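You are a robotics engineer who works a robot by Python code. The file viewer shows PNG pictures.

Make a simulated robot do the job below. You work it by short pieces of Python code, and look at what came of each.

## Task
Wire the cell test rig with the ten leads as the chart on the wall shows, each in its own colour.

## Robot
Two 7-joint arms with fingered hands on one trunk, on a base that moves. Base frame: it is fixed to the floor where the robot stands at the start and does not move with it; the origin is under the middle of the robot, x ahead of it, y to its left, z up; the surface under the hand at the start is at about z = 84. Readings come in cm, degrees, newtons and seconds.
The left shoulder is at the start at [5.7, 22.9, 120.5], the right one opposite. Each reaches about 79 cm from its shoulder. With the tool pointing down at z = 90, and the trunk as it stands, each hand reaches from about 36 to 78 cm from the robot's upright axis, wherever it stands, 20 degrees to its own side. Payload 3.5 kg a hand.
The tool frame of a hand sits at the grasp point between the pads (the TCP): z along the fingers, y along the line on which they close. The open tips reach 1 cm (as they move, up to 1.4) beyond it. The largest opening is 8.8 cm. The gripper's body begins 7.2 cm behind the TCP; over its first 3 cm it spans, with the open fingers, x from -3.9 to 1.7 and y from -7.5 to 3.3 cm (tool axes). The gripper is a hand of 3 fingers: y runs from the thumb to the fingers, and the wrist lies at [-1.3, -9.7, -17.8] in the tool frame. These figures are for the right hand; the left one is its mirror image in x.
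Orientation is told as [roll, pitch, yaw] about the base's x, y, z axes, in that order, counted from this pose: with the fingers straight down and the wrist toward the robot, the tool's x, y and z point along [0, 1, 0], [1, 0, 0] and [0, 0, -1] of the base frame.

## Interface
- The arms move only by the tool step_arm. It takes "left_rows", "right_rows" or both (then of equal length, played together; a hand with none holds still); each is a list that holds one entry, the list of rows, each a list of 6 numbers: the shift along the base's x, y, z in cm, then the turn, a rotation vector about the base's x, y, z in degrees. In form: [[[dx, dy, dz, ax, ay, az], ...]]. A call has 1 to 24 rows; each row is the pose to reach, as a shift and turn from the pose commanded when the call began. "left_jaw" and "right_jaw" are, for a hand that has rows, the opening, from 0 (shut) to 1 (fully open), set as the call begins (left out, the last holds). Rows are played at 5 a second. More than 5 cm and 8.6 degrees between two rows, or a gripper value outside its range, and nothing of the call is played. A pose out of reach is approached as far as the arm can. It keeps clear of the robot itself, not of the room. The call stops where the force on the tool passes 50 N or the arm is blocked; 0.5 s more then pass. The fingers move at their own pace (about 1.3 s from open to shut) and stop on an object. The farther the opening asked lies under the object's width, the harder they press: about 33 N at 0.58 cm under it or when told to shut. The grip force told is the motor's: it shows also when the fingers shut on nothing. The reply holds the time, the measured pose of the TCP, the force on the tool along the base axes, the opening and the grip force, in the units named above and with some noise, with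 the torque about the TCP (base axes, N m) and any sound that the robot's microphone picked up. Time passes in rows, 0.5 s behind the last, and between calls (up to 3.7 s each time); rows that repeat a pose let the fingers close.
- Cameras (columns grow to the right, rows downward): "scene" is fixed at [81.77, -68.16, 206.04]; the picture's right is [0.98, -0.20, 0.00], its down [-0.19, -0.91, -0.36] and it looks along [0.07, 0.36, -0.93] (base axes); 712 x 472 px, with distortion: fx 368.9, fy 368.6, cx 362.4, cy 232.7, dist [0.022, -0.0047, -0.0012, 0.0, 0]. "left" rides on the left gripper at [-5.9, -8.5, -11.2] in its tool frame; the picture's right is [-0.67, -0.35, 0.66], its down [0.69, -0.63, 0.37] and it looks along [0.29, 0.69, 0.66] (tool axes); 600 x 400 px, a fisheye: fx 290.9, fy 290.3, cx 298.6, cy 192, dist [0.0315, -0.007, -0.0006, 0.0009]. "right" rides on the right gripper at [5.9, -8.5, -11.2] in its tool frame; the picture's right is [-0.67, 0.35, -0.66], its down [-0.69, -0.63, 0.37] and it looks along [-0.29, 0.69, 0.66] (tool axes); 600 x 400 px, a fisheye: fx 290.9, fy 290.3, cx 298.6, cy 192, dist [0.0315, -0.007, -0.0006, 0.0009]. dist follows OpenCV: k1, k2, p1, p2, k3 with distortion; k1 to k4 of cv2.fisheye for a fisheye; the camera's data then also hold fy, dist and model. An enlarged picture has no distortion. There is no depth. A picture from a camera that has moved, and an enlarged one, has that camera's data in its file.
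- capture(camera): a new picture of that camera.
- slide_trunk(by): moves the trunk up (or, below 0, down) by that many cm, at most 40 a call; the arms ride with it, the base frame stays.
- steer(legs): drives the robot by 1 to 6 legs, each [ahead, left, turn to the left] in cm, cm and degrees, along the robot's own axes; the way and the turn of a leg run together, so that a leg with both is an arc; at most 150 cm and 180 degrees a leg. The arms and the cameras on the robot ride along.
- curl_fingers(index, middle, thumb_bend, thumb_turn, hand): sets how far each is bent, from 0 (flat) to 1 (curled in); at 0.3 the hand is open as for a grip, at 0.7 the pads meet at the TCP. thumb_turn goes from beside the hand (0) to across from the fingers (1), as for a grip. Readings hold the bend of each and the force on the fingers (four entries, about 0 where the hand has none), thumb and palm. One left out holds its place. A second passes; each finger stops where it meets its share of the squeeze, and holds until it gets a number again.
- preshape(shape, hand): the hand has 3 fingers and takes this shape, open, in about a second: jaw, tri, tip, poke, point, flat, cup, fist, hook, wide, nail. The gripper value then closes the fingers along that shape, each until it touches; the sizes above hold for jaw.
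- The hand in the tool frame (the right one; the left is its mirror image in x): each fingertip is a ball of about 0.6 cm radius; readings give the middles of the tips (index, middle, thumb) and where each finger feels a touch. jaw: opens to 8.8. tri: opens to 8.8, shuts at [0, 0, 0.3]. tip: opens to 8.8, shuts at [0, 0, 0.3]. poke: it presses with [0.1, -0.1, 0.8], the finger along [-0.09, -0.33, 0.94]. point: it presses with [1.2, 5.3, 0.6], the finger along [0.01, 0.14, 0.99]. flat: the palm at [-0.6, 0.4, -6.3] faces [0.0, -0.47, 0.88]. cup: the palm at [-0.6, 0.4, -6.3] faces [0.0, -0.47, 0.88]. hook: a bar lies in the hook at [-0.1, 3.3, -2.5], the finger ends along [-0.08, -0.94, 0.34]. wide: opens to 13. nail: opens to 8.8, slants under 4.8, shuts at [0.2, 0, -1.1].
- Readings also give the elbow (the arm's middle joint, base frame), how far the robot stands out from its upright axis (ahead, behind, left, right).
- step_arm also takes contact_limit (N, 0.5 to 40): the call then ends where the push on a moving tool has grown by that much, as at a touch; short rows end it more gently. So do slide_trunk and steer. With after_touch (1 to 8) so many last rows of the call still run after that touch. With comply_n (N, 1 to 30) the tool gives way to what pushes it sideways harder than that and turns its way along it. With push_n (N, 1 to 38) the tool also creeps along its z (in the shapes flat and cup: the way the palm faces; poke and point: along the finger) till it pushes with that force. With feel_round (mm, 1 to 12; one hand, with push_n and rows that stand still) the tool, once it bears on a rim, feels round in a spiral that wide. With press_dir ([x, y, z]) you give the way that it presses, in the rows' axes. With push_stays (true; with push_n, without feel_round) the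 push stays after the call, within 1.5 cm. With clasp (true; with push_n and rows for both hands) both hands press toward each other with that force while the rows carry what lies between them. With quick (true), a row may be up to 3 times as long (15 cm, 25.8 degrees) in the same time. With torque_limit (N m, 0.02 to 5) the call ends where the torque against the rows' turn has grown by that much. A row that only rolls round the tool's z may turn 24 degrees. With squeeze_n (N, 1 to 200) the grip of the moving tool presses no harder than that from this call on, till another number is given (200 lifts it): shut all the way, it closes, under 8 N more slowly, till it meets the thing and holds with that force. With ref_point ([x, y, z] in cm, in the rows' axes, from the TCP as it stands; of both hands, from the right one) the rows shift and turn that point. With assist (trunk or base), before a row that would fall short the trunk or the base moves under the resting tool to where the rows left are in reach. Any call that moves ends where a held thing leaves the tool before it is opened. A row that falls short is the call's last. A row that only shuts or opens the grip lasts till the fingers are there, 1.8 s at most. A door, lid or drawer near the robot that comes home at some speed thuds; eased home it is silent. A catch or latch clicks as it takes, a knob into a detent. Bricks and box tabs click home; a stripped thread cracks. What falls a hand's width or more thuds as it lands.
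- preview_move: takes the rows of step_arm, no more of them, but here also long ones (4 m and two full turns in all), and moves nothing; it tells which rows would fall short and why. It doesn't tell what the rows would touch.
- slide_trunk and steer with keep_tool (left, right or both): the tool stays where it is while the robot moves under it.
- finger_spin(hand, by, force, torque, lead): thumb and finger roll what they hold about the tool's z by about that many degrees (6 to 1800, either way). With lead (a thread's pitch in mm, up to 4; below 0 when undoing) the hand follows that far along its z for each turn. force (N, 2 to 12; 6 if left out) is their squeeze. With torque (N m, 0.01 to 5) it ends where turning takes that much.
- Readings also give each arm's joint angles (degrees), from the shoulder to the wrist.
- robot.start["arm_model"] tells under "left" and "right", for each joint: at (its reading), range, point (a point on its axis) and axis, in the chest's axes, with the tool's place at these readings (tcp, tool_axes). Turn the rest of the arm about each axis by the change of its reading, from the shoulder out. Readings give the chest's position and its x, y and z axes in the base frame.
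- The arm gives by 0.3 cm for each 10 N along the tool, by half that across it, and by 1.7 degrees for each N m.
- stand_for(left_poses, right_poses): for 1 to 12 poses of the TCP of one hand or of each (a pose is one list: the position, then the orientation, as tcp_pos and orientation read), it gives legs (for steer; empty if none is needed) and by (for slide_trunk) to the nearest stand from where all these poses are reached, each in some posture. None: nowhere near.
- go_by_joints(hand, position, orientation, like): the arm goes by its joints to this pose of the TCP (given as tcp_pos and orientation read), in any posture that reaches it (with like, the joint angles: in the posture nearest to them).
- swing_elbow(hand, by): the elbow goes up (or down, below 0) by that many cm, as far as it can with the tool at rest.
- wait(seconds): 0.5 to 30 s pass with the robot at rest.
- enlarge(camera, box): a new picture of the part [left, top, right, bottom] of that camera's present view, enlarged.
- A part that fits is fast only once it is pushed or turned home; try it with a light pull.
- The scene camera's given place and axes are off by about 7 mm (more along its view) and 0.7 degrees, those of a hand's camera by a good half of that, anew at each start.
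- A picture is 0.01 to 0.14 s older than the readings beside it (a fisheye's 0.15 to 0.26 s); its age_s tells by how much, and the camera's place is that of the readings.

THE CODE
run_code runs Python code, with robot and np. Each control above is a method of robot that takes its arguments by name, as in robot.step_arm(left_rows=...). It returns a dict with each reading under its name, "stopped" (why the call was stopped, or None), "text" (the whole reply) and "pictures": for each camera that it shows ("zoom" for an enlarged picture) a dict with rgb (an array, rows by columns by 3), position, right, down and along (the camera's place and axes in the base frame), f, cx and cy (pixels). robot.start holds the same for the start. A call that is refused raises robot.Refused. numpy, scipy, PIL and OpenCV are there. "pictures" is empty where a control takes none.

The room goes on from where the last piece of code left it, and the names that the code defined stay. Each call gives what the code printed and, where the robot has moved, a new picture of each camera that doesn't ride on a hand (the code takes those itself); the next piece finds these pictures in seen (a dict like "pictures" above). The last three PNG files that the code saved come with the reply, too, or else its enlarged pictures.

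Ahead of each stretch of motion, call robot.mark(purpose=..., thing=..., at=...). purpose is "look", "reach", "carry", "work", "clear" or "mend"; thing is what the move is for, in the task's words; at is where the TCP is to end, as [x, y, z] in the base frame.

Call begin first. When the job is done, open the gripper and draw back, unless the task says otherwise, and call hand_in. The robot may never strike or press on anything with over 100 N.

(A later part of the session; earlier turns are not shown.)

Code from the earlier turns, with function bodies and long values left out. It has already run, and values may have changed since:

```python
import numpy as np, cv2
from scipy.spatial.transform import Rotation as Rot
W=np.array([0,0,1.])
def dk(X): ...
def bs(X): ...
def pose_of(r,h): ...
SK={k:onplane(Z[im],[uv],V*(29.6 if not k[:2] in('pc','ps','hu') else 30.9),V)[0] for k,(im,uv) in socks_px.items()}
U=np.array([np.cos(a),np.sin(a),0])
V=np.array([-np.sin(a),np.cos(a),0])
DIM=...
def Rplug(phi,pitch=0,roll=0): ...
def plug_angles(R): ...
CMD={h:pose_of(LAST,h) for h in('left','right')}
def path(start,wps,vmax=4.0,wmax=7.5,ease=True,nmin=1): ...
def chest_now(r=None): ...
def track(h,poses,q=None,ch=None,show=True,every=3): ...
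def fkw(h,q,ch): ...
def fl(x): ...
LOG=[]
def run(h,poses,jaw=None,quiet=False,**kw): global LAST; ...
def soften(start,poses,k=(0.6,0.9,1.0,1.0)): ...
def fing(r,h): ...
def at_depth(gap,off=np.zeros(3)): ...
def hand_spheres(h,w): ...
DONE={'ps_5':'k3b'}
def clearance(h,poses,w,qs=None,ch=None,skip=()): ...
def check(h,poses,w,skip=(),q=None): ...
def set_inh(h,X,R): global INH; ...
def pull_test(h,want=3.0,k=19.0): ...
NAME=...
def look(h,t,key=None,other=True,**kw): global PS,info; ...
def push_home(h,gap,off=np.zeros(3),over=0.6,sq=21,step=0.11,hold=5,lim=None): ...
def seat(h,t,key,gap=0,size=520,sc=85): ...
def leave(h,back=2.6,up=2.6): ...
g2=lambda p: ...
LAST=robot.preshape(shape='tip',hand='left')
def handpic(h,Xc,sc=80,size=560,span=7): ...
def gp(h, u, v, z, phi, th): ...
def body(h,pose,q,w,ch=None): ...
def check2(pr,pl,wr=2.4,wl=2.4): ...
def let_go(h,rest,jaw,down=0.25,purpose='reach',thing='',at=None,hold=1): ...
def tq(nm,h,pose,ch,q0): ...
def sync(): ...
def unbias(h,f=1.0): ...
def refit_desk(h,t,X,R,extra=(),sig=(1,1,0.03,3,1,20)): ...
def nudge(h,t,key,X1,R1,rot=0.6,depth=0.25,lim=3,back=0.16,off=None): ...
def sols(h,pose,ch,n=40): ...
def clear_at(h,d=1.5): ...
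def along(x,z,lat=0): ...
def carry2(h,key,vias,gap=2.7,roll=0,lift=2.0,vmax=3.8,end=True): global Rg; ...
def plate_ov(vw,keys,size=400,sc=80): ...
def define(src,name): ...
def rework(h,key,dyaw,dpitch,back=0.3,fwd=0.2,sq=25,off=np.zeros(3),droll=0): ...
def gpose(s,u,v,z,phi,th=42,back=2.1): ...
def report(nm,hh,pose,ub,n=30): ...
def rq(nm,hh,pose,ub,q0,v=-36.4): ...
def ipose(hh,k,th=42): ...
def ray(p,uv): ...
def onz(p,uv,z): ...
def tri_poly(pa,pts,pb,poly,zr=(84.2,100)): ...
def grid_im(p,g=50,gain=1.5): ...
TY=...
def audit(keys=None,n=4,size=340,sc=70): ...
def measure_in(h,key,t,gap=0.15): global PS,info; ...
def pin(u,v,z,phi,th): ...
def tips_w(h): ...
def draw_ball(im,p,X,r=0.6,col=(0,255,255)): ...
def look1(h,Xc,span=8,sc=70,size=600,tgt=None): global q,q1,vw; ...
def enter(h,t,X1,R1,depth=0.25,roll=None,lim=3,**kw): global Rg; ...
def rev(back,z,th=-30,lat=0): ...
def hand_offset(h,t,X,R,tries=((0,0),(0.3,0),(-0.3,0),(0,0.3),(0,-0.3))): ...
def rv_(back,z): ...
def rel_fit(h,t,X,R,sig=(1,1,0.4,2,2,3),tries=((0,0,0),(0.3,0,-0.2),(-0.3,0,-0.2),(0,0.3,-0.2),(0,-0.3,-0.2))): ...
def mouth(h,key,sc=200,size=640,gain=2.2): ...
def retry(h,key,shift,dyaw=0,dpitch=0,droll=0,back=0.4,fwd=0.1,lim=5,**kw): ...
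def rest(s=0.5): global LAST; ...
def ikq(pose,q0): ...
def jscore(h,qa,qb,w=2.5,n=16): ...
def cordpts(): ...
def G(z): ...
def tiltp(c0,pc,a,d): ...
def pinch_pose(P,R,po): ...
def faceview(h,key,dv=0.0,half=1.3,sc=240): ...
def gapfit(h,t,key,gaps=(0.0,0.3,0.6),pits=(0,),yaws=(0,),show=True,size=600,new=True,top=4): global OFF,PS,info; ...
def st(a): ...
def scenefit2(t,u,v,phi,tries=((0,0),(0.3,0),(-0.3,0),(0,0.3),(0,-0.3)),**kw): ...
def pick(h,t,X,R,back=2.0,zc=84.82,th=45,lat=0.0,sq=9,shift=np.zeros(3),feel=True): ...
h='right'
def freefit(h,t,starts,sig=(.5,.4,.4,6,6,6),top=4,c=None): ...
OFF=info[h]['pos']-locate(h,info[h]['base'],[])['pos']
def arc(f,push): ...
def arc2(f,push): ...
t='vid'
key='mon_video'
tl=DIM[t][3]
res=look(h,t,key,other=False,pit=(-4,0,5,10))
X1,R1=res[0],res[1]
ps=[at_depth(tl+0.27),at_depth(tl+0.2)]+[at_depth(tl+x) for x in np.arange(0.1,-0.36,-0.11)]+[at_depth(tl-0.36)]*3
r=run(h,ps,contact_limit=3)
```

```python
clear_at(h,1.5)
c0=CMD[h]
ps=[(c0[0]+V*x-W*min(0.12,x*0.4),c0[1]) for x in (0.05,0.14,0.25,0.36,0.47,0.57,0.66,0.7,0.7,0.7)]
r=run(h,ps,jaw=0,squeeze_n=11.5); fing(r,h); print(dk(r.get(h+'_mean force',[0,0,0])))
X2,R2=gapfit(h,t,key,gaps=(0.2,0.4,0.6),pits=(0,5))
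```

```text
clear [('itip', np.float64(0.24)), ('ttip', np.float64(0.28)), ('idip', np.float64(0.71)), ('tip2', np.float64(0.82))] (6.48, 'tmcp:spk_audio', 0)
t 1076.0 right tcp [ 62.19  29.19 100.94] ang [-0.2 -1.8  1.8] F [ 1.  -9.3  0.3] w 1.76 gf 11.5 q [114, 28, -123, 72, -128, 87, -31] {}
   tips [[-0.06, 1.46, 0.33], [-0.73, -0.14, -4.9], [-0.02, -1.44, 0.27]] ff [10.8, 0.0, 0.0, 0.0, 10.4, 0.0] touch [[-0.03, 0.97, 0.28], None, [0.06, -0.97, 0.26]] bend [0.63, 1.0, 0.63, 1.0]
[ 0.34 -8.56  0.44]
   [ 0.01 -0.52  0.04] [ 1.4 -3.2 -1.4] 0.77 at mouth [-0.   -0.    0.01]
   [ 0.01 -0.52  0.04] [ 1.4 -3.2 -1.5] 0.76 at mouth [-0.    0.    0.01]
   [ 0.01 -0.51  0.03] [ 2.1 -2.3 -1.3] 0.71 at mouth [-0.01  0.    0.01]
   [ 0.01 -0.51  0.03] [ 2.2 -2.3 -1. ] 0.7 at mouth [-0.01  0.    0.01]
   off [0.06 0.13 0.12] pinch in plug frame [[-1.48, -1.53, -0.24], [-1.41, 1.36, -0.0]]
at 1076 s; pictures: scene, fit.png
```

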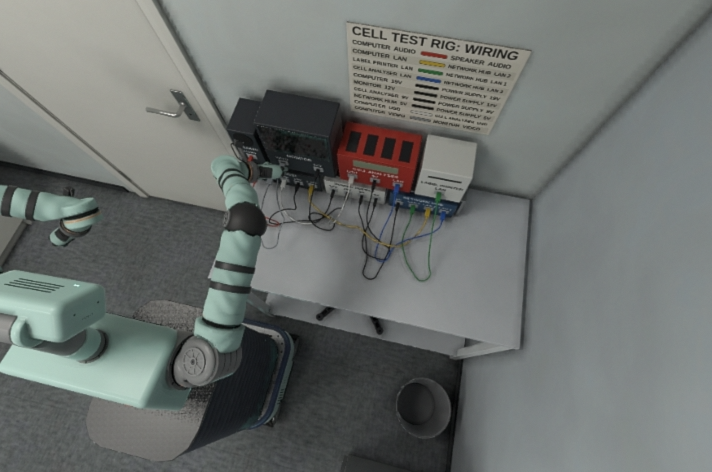

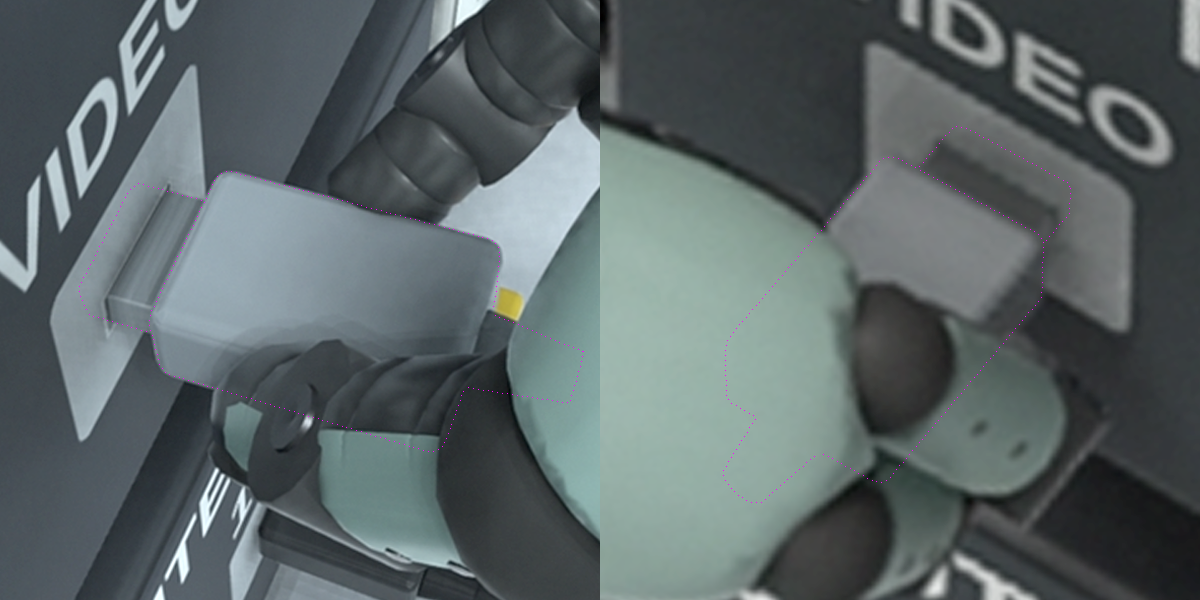

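```python
r=push_home(h,0.52,off=-W*0.08,over=0.35,sq=16.5,hold=4)
print([l for l in r['text'].split('\n') if 'sound' in l.lower() or 'snap' in l.lower() or 'click' in l.lower()])
X2,R2=gapfit(h,t,key,gaps=(0.0,0.2,0.4),pits=(0,))
```

```text
t 1079.1 right tcp [ 62.2   29.96 100.95] ang [-0.  -1.7  1.6] F [-1.7 -9.8  1.6] w 1.66 gf 16.3 q [113, 28, -123, 69, -127, 87, -33] {}
   tips [[0.0, 1.2, 0.19], [-0.73, -0.14, -4.9], [0.27, -1.43, 0.26]] ff [14.5, 0.0, 0.0, 0.0, 15.6, 0.1] touch [[0.1, 0.94, 0.17], None, [0.31, -1.01, 0.12]] bend [0.65, 1.0, 0.62, 0.99]
   mean [ -1.77 -11.06   1.67]
[]
   [-0.01 -0.19 -0.04] [-2.5 -0.1  0.2] 0.92 at mouth [-0.   -0.   -0.04]
   [-0.01 -0.19 -0.04] [-2.4 -0.   0.5] 0.89 at mouth [-0.   -0.   -0.04]
   [-0.01 -0.19 -0.04] [-2.4 -0.   0.5] 0.88 at mouth [-0.   -0.   -0.04]
   off [0.2  0.18 0.12] pinch in plug frame [[-0.93, -1.53, 0.13], [-0.79, 1.1, 0.31]]
at 1079 s; pictures: scene, fit.png
```

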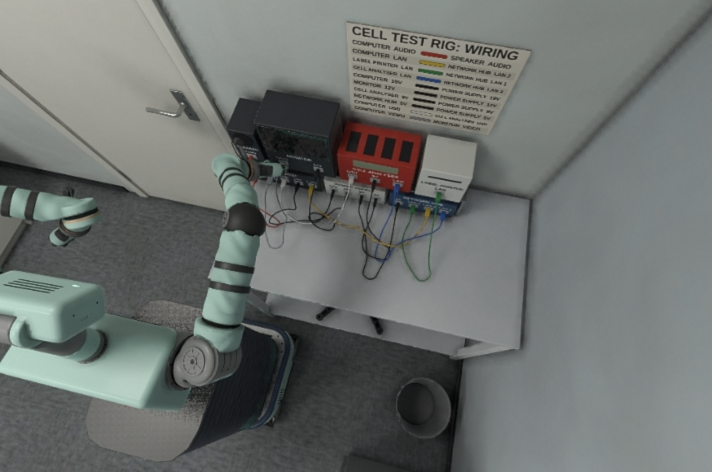

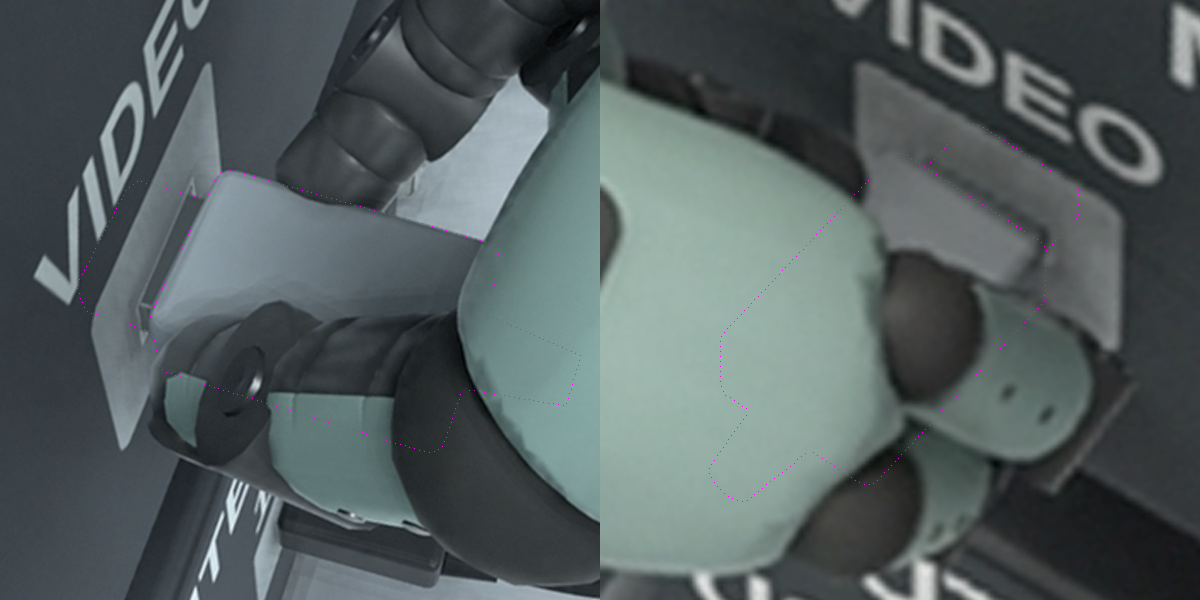

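```python
c=pose_of(LAST,h); print(dk(c[0]),dk(CMD[h][0]), dk(tips_w(h)-SK[key]), dk(OFF))
for r_ in LOG[-40:]:
    if 985<r_['clock']<1000: print(r_['clock'],dk(np.array(r_['right_tcp_pos'])-SK['pc_video']),r_['right_gripper_width'],r_['right_gripper_force'],dk(r_['right_wrist_force']))
```

```text
[ 62.2   29.96 100.95] [ 62.21  30.42 100.85] [[ 1.28 -1.37 -0.03]
 [-1.34 -1.11  0.15]] [0.2  0.18 0.12]
986.4 [ 0.91 -2.73 -0.78] 1.61 6.6 [ 0.08 -0.4   0.5 ]
988.4 [ 0.11 -3.38 -0.13] 1.62 6.5 [ 0.42  0.53 -0.5 ]
991.4 [ 0.11 -2.71 -0.13] 1.49 7.3 [ 0.1  -2.82 -0.8 ]
994.0 [ 0.13 -2.3  -0.09] 1.41 13.0 [  1.11 -10.41  -0.5 ]
997.3 [ 0.16 -1.72 -0.01] 1.31 20.2 [  0.38 -15.94  -0.1 ]
998.8 [ 0.15 -2.05 -0.06] 1.25 20.2 [-2.43  1.18 -0.5 ]
at 1079 s; pictures: none, as the robot has not moved
```

```python
robot.mark(purpose='mend',thing='grey plug in MONITOR VIDEO: fresh grip',at=fl(SK[key]+bs([0.07,-2.5,-0.18])))
Rt=CMD[h][1]; P=lambda u,v,z:(SK[key]+bs([u,v,z]),Rt)
r=run(h,[P(0.09,-1.3,0.08),P(0.08,-1.5,0.1),P(0.08,-1.5,0.1),P(0.08,-1.6,0.08),P(0.07,-2.0,-0.03),P(0.07,-2.4,-0.15),P(0.07,-2.52,-0.2),P(0.07,-2.52,-0.2)],jaw=2.55,squeeze_n=10); fing(r,h); rest()
X2,R2=gapfit(h,t,key,gaps=(0.0,0.2,0.4),pits=(0,4))
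```

```text
t 1080.8 right tcp [ 62.27  28.97 100.6 ] ang [-0.1 -1.6  1.9] F [ 0.   0.  -0.7] w 2.49 gf 0.1 q [114, 29, -123, 74, -128, 87, -30] {}
   tips [[-0.04, 1.84, 0.33], [-0.69, -0.29, -4.06], [0.0, -2.06, 0.36]] ff [0.0, 0.0, 0.1, 0.0, 0.0, 0.0] touch None bend [0.57, 0.94, 0.58, 1.0]
   [-0.05 -0.23 -0.01] [-2.7 -0.1 -1.4] 0.59 at mouth [-0.04  0.   -0.01]
   [-0.05 -0.23 -0.01] [-2.7 -0.2 -1.5] 0.59 at mouth [-0.04 -0.   -0.01]
   [-0.05 -0.23 -0.01] [-2.7 -0.2 -1.4] 0.58 at mouth [-0.04  0.   -0.01]
   [-0.05 -0.22 -0.02] [-3.1 -0.8 -1.3] 0.58 at mouth [-0.03 -0.   -0.02]
   off [0.11 0.14 0.11] pinch in plug frame [[-1.83, -2.22, -0.52], [-1.95, 1.68, -0.29]]
at 1081 s; pictures: scene, fit.png
```

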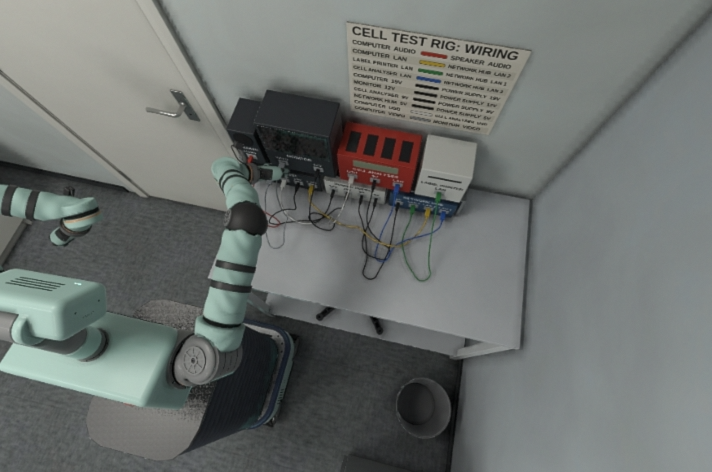

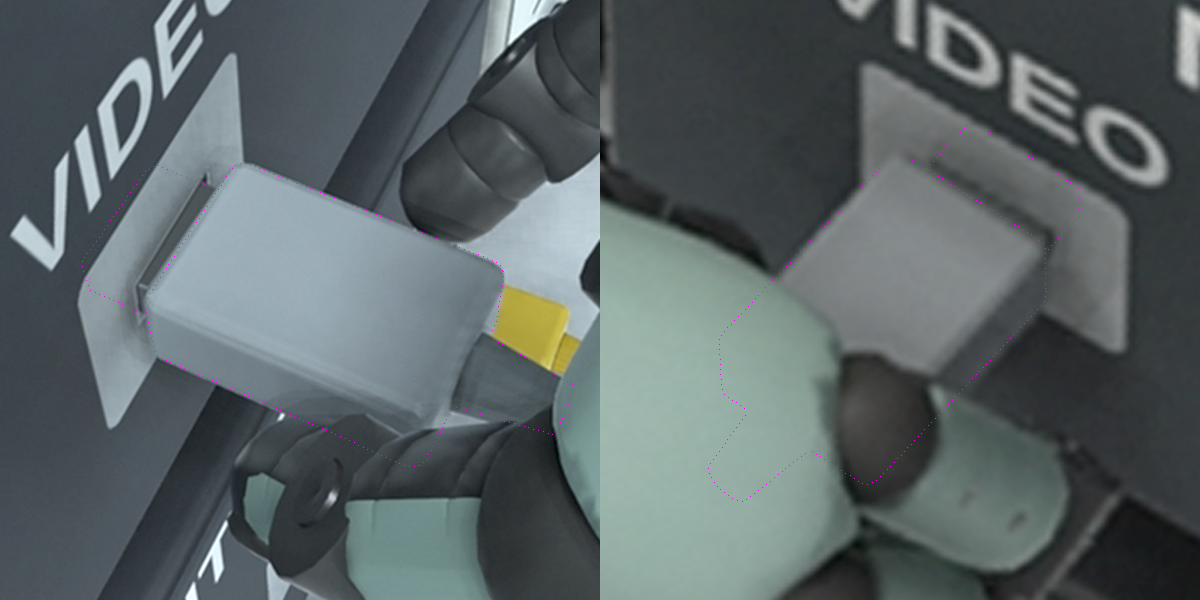

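```python
robot.mark(purpose='work',thing='grey plug into MONITOR VIDEO',at=fl(CMD[h][0]+V*0.4))
c0=CMD[h]; g=(c0[0]+W*0.1-U*0.08,c0[1])
r=run(h,[g]*4,jaw=0,squeeze_n=19); fing(r,h)
ps=[(g[0]+V*x,g[1]) for x in (0.12,0.28,0.44,0.58,0.7,0.8,0.9,0.98,1.05,1.05,1.05)]
r=run(h,ps); fing(r,h); print(dk(r.get(h+'_mean force',[0,0,0])))
X2,R2=gapfit(h,t,key,gaps=(0.0,0.2),pits=(0,))
```

```text
t 1083.3 right tcp [ 62.22  29.08 100.56] ang [-0.1 -1.7  1.9] F [-1.   1.9  0. ] w 1.37 gf 18.9 q [114, 29, -123, 74, -128, 87, -30] {}
   tips [[-0.05, 1.2, 0.3], [-0.78, -0.27, -4.89], [-0.01, -1.5, 0.21]] ff [17.7, 0.0, 0.0, 0.0, 17.6, 0.1] touch [[0.07, 0.9, 0.28], None, [0.03, -1.13, 0.17]] bend [0.64, 1.0, 0.62, 1.0]
t 1085.7 right tcp [ 62.09  29.47 100.61] ang [-0.4 -2.   1.9] F [  1.1 -13.   -0.7] w 1.33 gf 18.5 q [114, 28, -123, 71, -127, 87, -32] {'heard': 'snap'}
   tips [[-0.05, 1.2, 0.3], [-0.63, -0.17, -4.9], [-0.13, -1.33, 0.2]] ff [19.8, 0.1, 0.0, 0.0, 18.1, 0.0] touch [[-0.07, 0.95, 0.28], None, [-0.22, -1.0, 0.23]] bend [0.64, 1.0, 0.62, 1.0]
[  1.73 -11.66  -1.52]
   [-0.06 -0.07  0.02] [ 0.3 -1.  -2.3] 0.78 at mouth [-0.06 -0.    0.02]
   [-0.06 -0.07  0.02] [ 0.4 -1.  -2.1] 0.75 at mouth [-0.07  0.    0.01]
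   off [0.15 0.26 0.12] pinch in plug frame [[-1.51, -1.36, -0.47], [-1.6, 1.16, -0.26]]
at 1086 s; pictures: scene, fit.png
```

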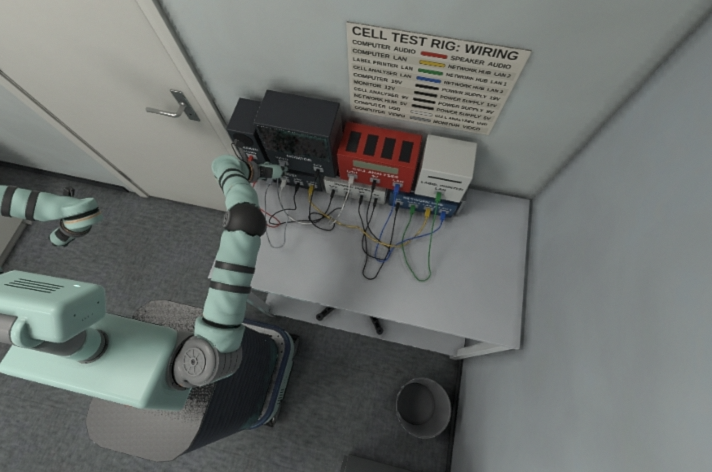

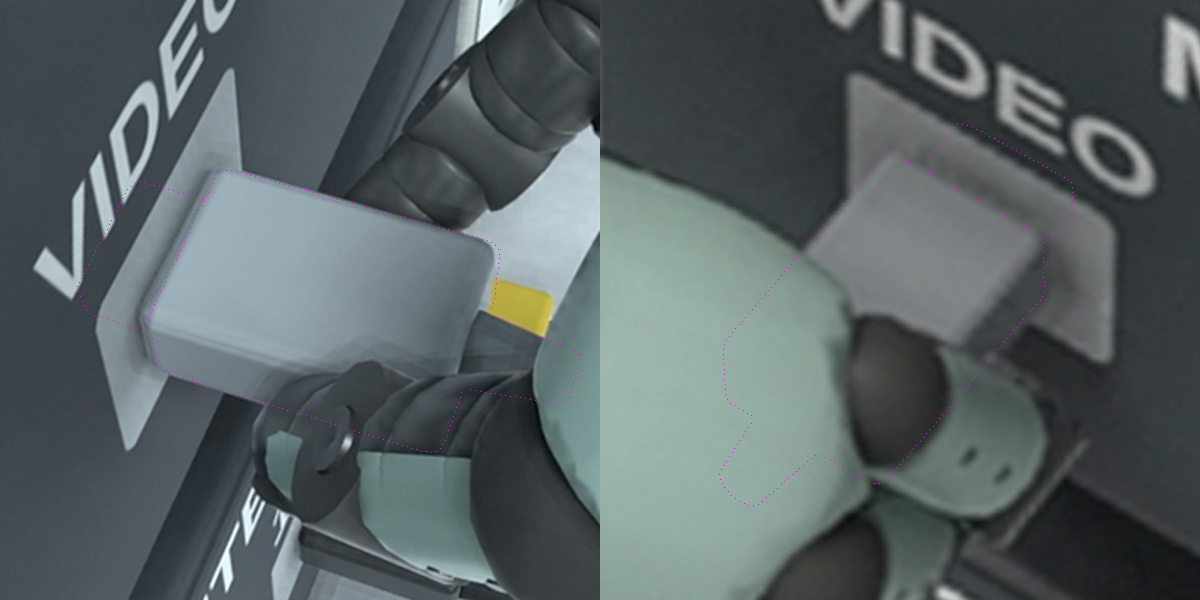

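```python
c0=CMD[h]
r=run(h,[(c0[0]+V*x+bs([0.03,0,-0.02]),c0[1]) for x in (0.08,0.16,0.16,0.16)]); print(dk(r.get(h+'_mean force',[0,0,0])))
r=pull_test(h,want=3.0); fing(r,h)
X2,R2=gapfit(h,t,key,gaps=(0.0,0.2),pits=(0,),show=False)
seat(h,t,key)
```

```text
t 1086.6 right tcp [ 62.13  29.54 100.57] ang [-0.4 -2.   1.9] F [  0.2 -14.6  -1.2] w 1.36 gf 19.1 q [113, 28, -123, 70, -127, 87, -32] {}
[  0.82 -14.41  -0.79]
t 1087.9 right tcp [ 62.11  29.23 100.62] ang [-0.  -1.8  1.8] F [ 0.8 -1.   0.3] w 1.41 gf 18.7 q [114, 28, -123, 73, -128, 87, -30] {}
   pull 0.92 [-0.15 -0.22 -0.18]
   tips [[-0.05, 1.2, 0.3], [-0.63, -0.17, -4.9], [0.08, -1.47, 0.16]] ff [17.8, 0.0, 0.2, 0.0, 17.3, 0.0] touch [[-0.07, 0.97, 0.34], None, [0.11, -1.04, 0.25]] bend [0.64, 1.0, 0.61, 1.0]
   [-0.05 -0.07 -0.  ] [-0.4 -1.2 -1.2] 0.77 at mouth [-0.05 -0.   -0.  ]
   [-0.05 -0.07 -0.  ] [-0.4 -1.3 -1.2] 0.75 at mouth [-0.05  0.   -0.  ]
   off [0.08 0.33 0.08] pinch in plug frame [[-1.66, -1.32, -0.47], [-1.66, 1.33, -0.13]]
  cam 122 0.99 [-0.27 -0.21  0.06 -0.02 -0.08  0.14]
at 1088 s; pictures: scene, fit.png
```

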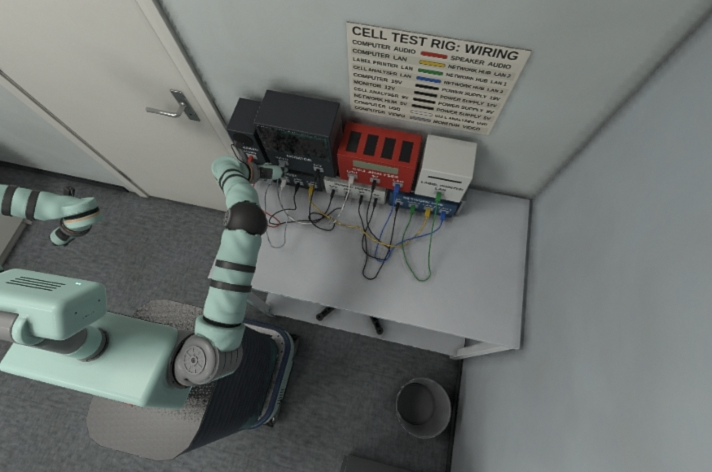

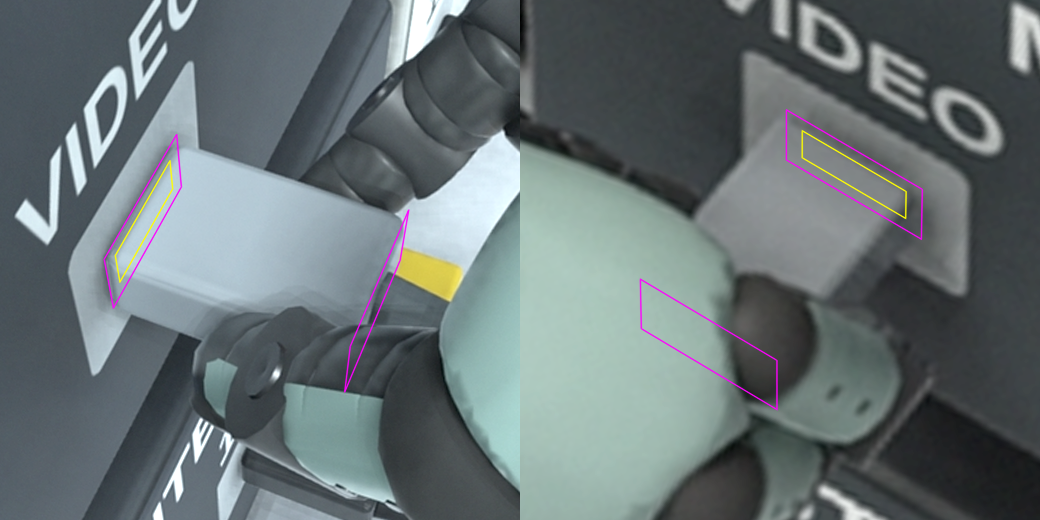

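```python
r=pull_test(h,want=3.0,k=17); 
X2,R2=gapfit(h,t,key,gaps=(0.0,0.2),pits=(0,),show=True,top=2)
```

```text
t 1089.2 right tcp [ 62.08  29.05 100.58] ang [ 0.1 -1.7  1.7] F [-0.9  4.9 -0.5] w 1.35 gf 18.4 q [114, 29, -123, 74, -128, 87, -30] {}
   pull 0.19 [-0.26  4.43 -0.09]
   [-0.06 -0.08 -0.01] [-1.8 -1.1 -0.5] 0.76 at mouth [-0.05 -0.   -0.01]
   [-0.06 -0.08 -0.01] [-1.8 -1.1 -0.5] 0.76 at mouth [-0.06  0.   -0.01]
   off [0.22 0.2  0.09] pinch in plug frame [[-1.9, -1.5, -0.47], [-1.79, 1.19, -0.13]]
at 1089 s; pictures: scene, fit.png
```

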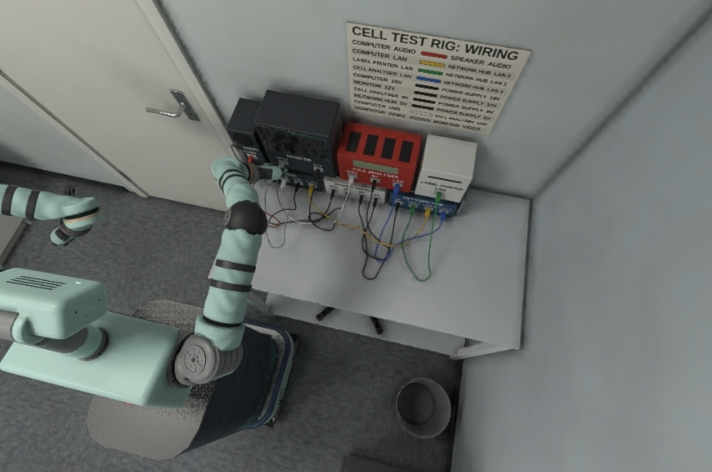

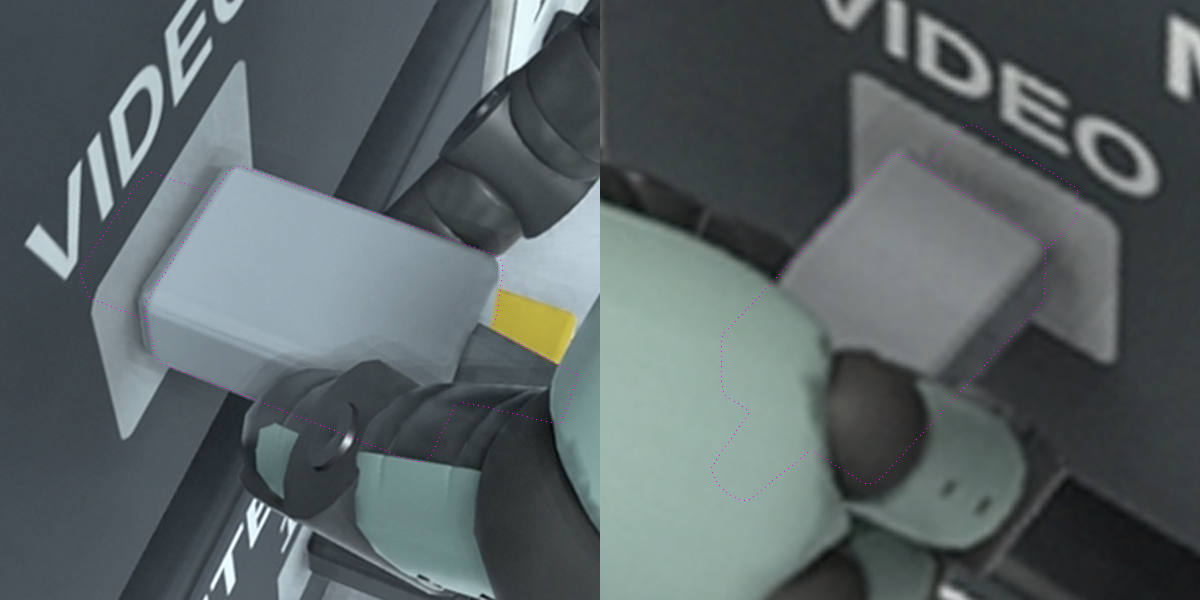

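```python
DONE['mon_video']='ga'
print(DONE); print({k:TY[k] for k in DONE})
ks=sorted(DONE,key=lambda k:(dk(SK[k])[2]<95,dk(SK[k])[0])); print([(k,NAME[k],dk(SK[k]).round(1).tolist()) for k in ks])
audit(ks,n=5,size=340,sc=70)
```

```text
{'ps_5': 'k3b', 'hub_5': 'k3a', 'hub_1': 'g2', 'hub_2': 'y1', 'ca_lan': 'b2', 'pc_audio': 'r_a', 'hub_3': 'b1', 'ps_19': 'K1b', 'ps_12': 'K2a', 'lp_lan': 'g1', 'ps_9': 'k4a', 'ca_usb': 'w2', 'pc_usb': 'w1', 'pc_19': 'K1a', 'ca_9': 'k4b', 'pc_lan': 'y2', 'mon_12': 'K2b', 'pc_video': 'gb', 'spk_audio': 'r_b', 'mon_video': 'ga'}
{'ps_5': 'dc', 'hub_5': 'dc', 'hub_1': 'lan', 'hub_2': 'lan', 'ca_lan': 'lan', 'pc_audio': 'aud', 'hub_3': 'lan', 'ps_19': 'dc', 'ps_12': 'dc', 'lp_lan': 'lan', 'ps_9': 'dc', 'ca_usb': 'usb', 'pc_usb': 'usb', 'pc_19': 'dc', 'ca_9': 'dc', 'pc_lan': 'lan', 'mon_12': 'dc', 'pc_video': 'vid', 'spk_audio': 'aud', 'mon_video': 'vid'}
[('spk_audio', 'SPEAKER AUDIO', [51.0, 31.5, 100.8]), ('mon_video', 'MONITOR VIDEO', [62.1, 31.4, 100.8]), ('mon_12', 'MONITOR 12V', [74.1, 31.4, 100.8]), ('ca_usb', 'CELL ANALYSER USB', [85.7, 31.4, 100.8]), ('ca_9', 'CELL ANALYSER 9V', [93.2, 31.4, 100.8]), ('ca_lan', 'CELL ANALYSER LAN', [100.7, 31.4, 100.8]), ('lp_lan', 'LABEL PRINTER LAN', [114.3, 31.4, 100.8]), ('pc_audio', 'COMPUTER AUDIO', [49.5, 31.5, 88.2]), ('pc_video', 'COMPUTER VIDEO', [54.7, 31.5, 88.2]), ('pc_usb', 'COMPUTER USB', [60.0, 31.5, 88.2]), ('pc_19', 'COMPUTER 19V', [65.2, 31.5, 88.2]), ('pc_lan', 'COMPUTER LAN', [70.4, 31.5, 88.2]), ('ps_12', 'POWER SUPPLY 12V', [78.3, 31.5, 88.2]), ('ps_19', 'POWER SUPPLY 19V', [83.6, 31.4, 88.2]), ('ps_5', 'POWER SUPPLY 5V', [88.8, 31.4, 88.2]), ('ps_9', 'POWER SUPPLY 9V', [94.0, 31.4, 88.2]), ('hub_5', 'NETWORK HUB 5V', [102.0, 31.4, 88.2]), ('hub_1', 'NETWORK HUB LAN 1', [107.5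, 31.4, 88.2]), ('hub_2', 'NETWORK HUB LAN 2', [112.9, 31.4, 88.2]), ('hub_3', 'NETWORK HUB LAN 3', [118.3, 31.4, 88.2])]
at 1089 s; pictures: audit.png
```

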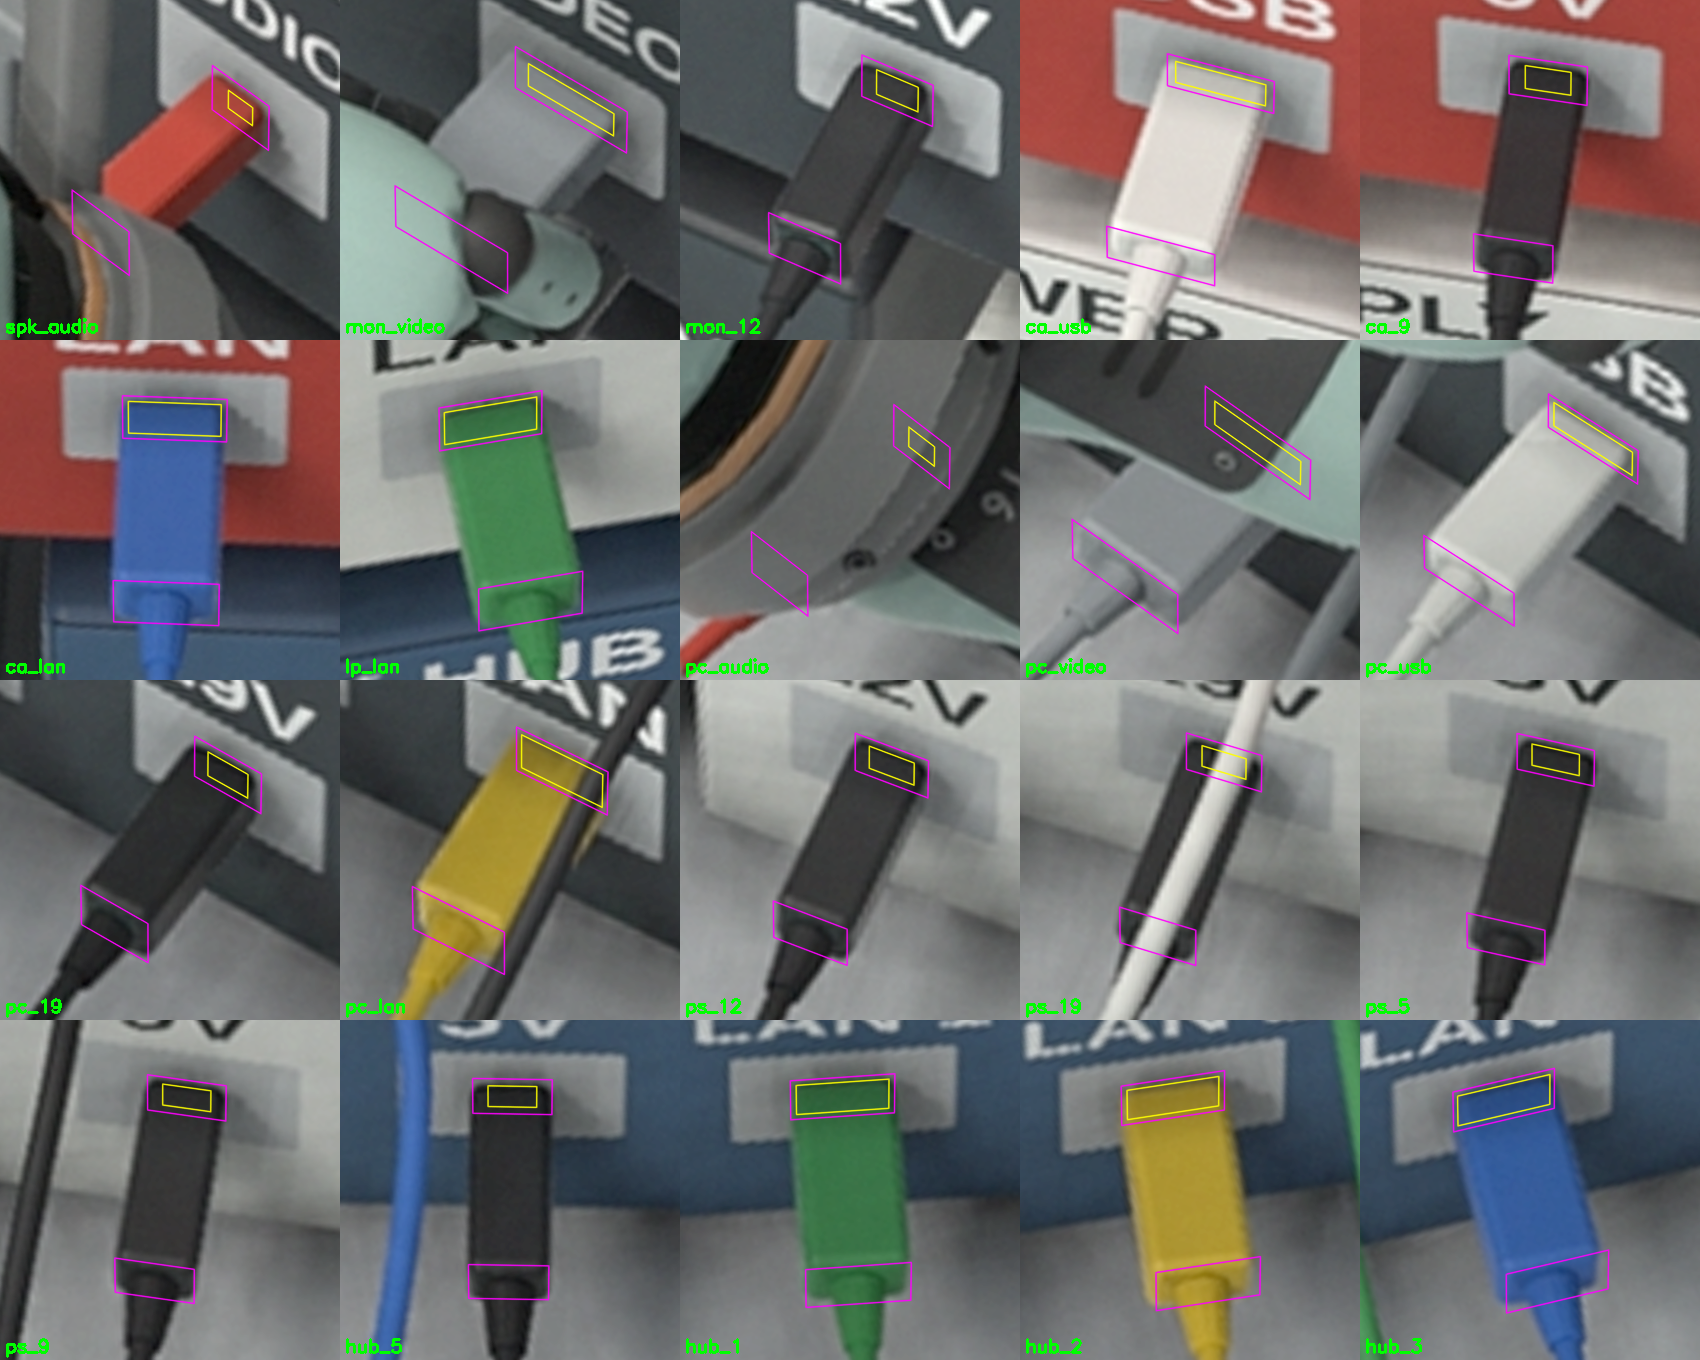

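```python
c=CMD[h]; CMD_save=c
c1=(c[0]+V*0.2,c[1]); CMD[h]=c1; lv=leave(h); CMD[h]=c
ps=lv+soften(lv[-1],path(lv[-1],[(bs([62.5,17,109.5]),c[1]),(bs([64,-1,110]),c[1])],vmax=4,ease=False))
print(check(h,ps[:7],2.75,skip=('mon_video',))); ok=check(h,ps[6:],8.8,skip=('mon_video',)); print(ok,len(ps))
tr=track(h,ps,show=False); print(tr[-1][0].round(0), dk(fkw(h,tr[-1][0],chest_now())[2]).round(0))
for p in ps: print(dk(p[0]))
```

```text
check 7 rows {'dev': (1.37, 'itip', 1), 'desk': (16.44, 'idip', 1), 'wall': (14.97, 'itip', 1), 'plugs': (5.94, 'tmcp:spk_audio', 1), 'cords': (6.82, 'tmcp', 1), 'arm': (19.79, 'wrist', 6)} | ik ok True [ 130.   42. -121.  104. -130.   99.  -25.] | every row is in reach
True
  check 9 rows {'dev': (11.85, 'itip', 0), 'desk': (24.81, 'idip', 0), 'wall': (25.45, 'itip', 0), 'plugs': (11.48, 'itip:mon_12', 0), 'cords': (12.5, 'ttip', 0), 'arm': (17.87, 'wrist', 3)} | ik ok False [ 167.   29. -139.  141.  -96.   69.    9.] | every row is in reach
True 15
[ 167.   29. -139.  141.  -96.   69.    9.] [[ 63. -33. 118.]
 [ 69. -32. 122.]
 [ 68. -29. 130.]
 [ 64. -20. 149.]
 [ 60. -16. 142.]
 [ 54. -12. 124.]
 [ 57.  -9. 120.]]
[ 62.15  29.23 100.66]
[ 62.15  29.23 100.66]
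[ 62.15  28.98 101.01]
[ 62.15  27.67 102.48]
[ 62.15  25.59 104.56]
[ 62.25  22.24 107.21]
[ 62.41  18.74 109.14]
[ 62.61  15.07 109.61]
[ 62.87  11.26 109.79]
[ 63.19   7.32 109.91]
[ 63.57   3.24 109.98]
[ 63.83   0.7  109.99]
[ 63.96  -0.58 110.  ]
[ 64.  -1. 110.]
[ 64.  -1. 110.]
at 1089 s; pictures: scene
```

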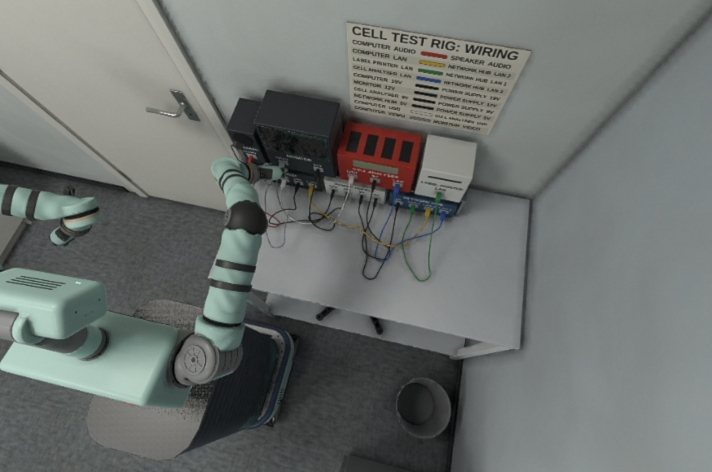

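```python
cam=dk(np.array(seen['scene']['position'])); print(cam)
def occl(pose,q):
    HS=hand_spheres(h,8.8); C=dk(pose[0]+HS[:,:3]@pose[1].T); rad=HS[:,3]
    Ps=dk(fkw(h,q,chest_now())[2]); f=np.linspace(0,1,8)[:,None]
    C=np.r_[C,Ps[3]*(1-f)+Ps[5]*f,Ps[1]*(1-f)+Ps[3]*f]; rad=np.r_[rad,[6]*16]; out=[]
    for k in DONE:
        s=dk(SK[k])-np.array([0,2,0]); d=(cam-s)/np.linalg.norm(cam-s); rel=C-s; dist=np.linalg.norm(rel-np.outer(rel@d,d),axis=1)-rad
        out.append((round(dist.min(),1),k))
    return sorted(out)[:2]
for e in [(62,8,106),(64,6,104),(68,6,105),(72,5,105),(60,10,108),(76,4,105),(58,8,106)]:
  for dy in (0,-20):
    Re=Rot.from_rotvec(np.radians(dy)*W).as_matrix()@c[1]; Rm=Rot.from_rotvec(np.radians(dy*0.4)*W).as_matrix()@c[1]
    ps=lv+soften(lv[-1],path(lv[-1],[(bs([62.15+(e[0]-62.15)*0.3,18,107.5]),Rm),(bs(e),Re)],vmax=4,ease=False))
    tr=track(h,ps,show=False); res=clearance(h,ps[6:],8.8,[t_[0] for t_ in tr[6:]])
    print(e,dy,all(t_[1] for t_ in tr),tr[-1][0].round(0),dk(fkw(h,tr[-1][0],chest_now())[2])[3].round(0),occl(ps[-1],tr[-1][0]),res['cords'],res['arm'])
```

```text
[102.92 -27.18 206.04]
(62, 8, 106) 0 True [ 133.   42. -120.  127. -131.  105.   -6.] [ 74.  -7. 139.] [(np.float64(4.9), 'pc_audio'), (np.float64(5.4), 'pc_video')] (11.07, 'ttip', 0) (16.81, 'wrist', 5)
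(62, 8, 106) -20 True [ 131.   36. -119.  115. -119.  113.   -3.] [ 70.  -6. 138.] [(np.float64(4.8), 'pc_audio'), (np.float64(6.0), 'pc_video')] (10.81, 'ttip', 0) (13.9, 'wrist', 6)
(64, 6, 104) 0 True [ 131.   44. -123.  133. -135.  104.   -1.] [ 75.  -7. 138.] [(np.float64(4.9), 'pc_audio'), (np.float64(5.2), 'pc_video')] (11.03, 'itip', 0) (18.52, 'wrist', 3)
(64, 6, 104) -20 True [ 129.   38. -120.  121. -122.  111.    3.] [ 72.  -6. 137.] [(np.float64(4.4), 'pc_audio'), (np.float64(5.2), 'pc_video')] (10.89, 'ttip', 0) (15.75, 'wrist', 6)
(68, 6, 105) 0 True [ 131.   53. -125.  137. -141.  106.   -5.] [ 79.  -8. 138.] [(np.float64(6.4), 'pc_usb'), (np.float64(6.5), 'pc_video')] (10.52, 'itip', 0) (20.71, 'wrist', 1)
(68, 6, 105) -20 True [ 130.   46. -123.  126. -126.  112.   -0.] [ 76.  -7. 138.] [(np.float64(5.2), 'pc_audio'), (np.float64(5.2), 'pc_video')] (10.82, 'itip', 0) (19.04, 'wrist', 3)
(72, 5, 105) 0 False [ 144.   51. -144.  141. -136.   87.    6.] [ 78. -12. 143.] [(np.float64(7.4), 'pc_audio'), (np.float64(7.5), 'pc_video')] (10.24, 'itip', 0) (21.97, 'wrist', 0)
(72, 5, 105) -20 True [ 130.   54. -126.  131. -132.  112.   -1.] [ 80.  -8. 138.] [(np.float64(6.5), 'pc_usb'), (np.float64(6.6), 'pc_audio')] (10.58, 'itip', 0) (20.96, 'wrist', 1)
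(60, 10, 108) 0 True [ 134.   41. -118.  121. -128.  105.  -12.] [ 72.  -7. 140.] [(np.float64(5.1), 'pc_audio'), (np.float64(5.9), 'pc_video')] (10.33, 'ttip', 0) (14.92, 'wrist', 5)
(60, 10, 108) -20 True [ 133.   33. -118.  108. -117.  114.   -9.] [ 69.  -6. 139.] [(np.float64(5.6), 'pc_audio'), (np.float64(7.0), 'pc_video')] (10.11, 'ttip', 0) (12.42, 'wrist', 5)
(76, 4, 105) 0 False [ 141.   63. -144.  141. -143.   94.   -6.] [ 84. -13. 140.] [(np.float64(9.7), 'pc_19'), (np.float64(9.9), 'pc_usb')] (9.56, 'itip', 0) (22.88, 'wrist', 0)
(76, 4, 105) -20 True [ 130.   63. -129.  136. -139.  114.   -5.] [ 84. -10. 137.] [(np.float64(7.5), 'pc_audio'), (np.float64(7.5), 'pc_video')] (9.87, 'itip', 0) (22.16, 'wrist', 0)
(58, 8, 106) 0 True [ 133.   35. -117.  122. -127.  105.   -6.] [ 70.  -7. 139.] [(np.float64(5.4), 'pc_audio'), (np.float64(6.6), 'pc_video')] (10.66, 'ttip', 0) (12.85, 'wrist', 6)
(58, 8, 106) -20 True [ 132.   29. -117.  109. -116.  114.   -4.] [ 67.  -6. 138.] [(np.float64(6.2), 'pc_audio'), (np.float64(7.9), 'pc_video')] (10.36, 'ttip', 0) (10.06, 'wrist', 5)
at 1089 s; pictures: none, as the robot has not moved
```

```python
e=(62,8,106)
ps=lv+soften(lv[-1],path(lv[-1],[(bs([62.1,18,106.5]),c[1]),(bs(e),c[1])],vmax=4,ease=False))
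print(check(h,ps[:6],2.75,skip=('mon_video',)),check(h,ps[5:],8.8,skip=('mon_video',)))
robot.mark(purpose='clear',thing='grey lead in MONITOR VIDEO',at=fl(ps[-1][0]))
r=run(h,ps[:6],jaw=2.75,squeeze_n=9)
if not r['stopped']:
    r=run(h,ps[6:],jaw=8.8); rest(1.0)
    audit(ks,n=5,size=340,sc=70)
```

```text
check 6 rows {'dev': (1.37, 'itip', 1), 'desk': (16.44, 'idip', 1), 'wall': (14.97, 'itip', 1), 'plugs': (5.94, 'tmcp:spk_audio', 1), 'cords': (6.82, 'tmcp', 1), 'arm': (21.24, 'wrist', 5)} | ik ok True [ 124.   38. -121.   95. -130.   95.  -25.] | every row is in reach
  check 8 rows {'dev': (8.44, 'itip', 0), 'desk': (21.47, 'idip', 0), 'wall': (22.04, 'itip', 0), 'plugs': (7.38, 'ttip:spk_audio', 0), 'cords': (8.47, 'ttip', 0), 'arm': (16.81, 'wrist', 6)} | ik ok True [ 133.   42. -120.  127. -131.  104.   -6.] | every row is in reach
True True
t 1091.0 right tcp [ 62.13  21.92 105.54] ang [-0.  -1.7  1.7] F [ 0.  -1.  -0.6] w 2.82 gf 0.0 q [126, 37, -124, 96, -128, 94, -24] {}
t 1092.8 right tcp [ 62.19   7.94 105.92] ang [-0.1 -1.7  1.7] F [-0.3  0.5  0.4] w 7.67 gf 0.1 q [134, 41, -121, 128, -129, 103, -5] {}
at 1095 s; pictures: scene, audit.png
```

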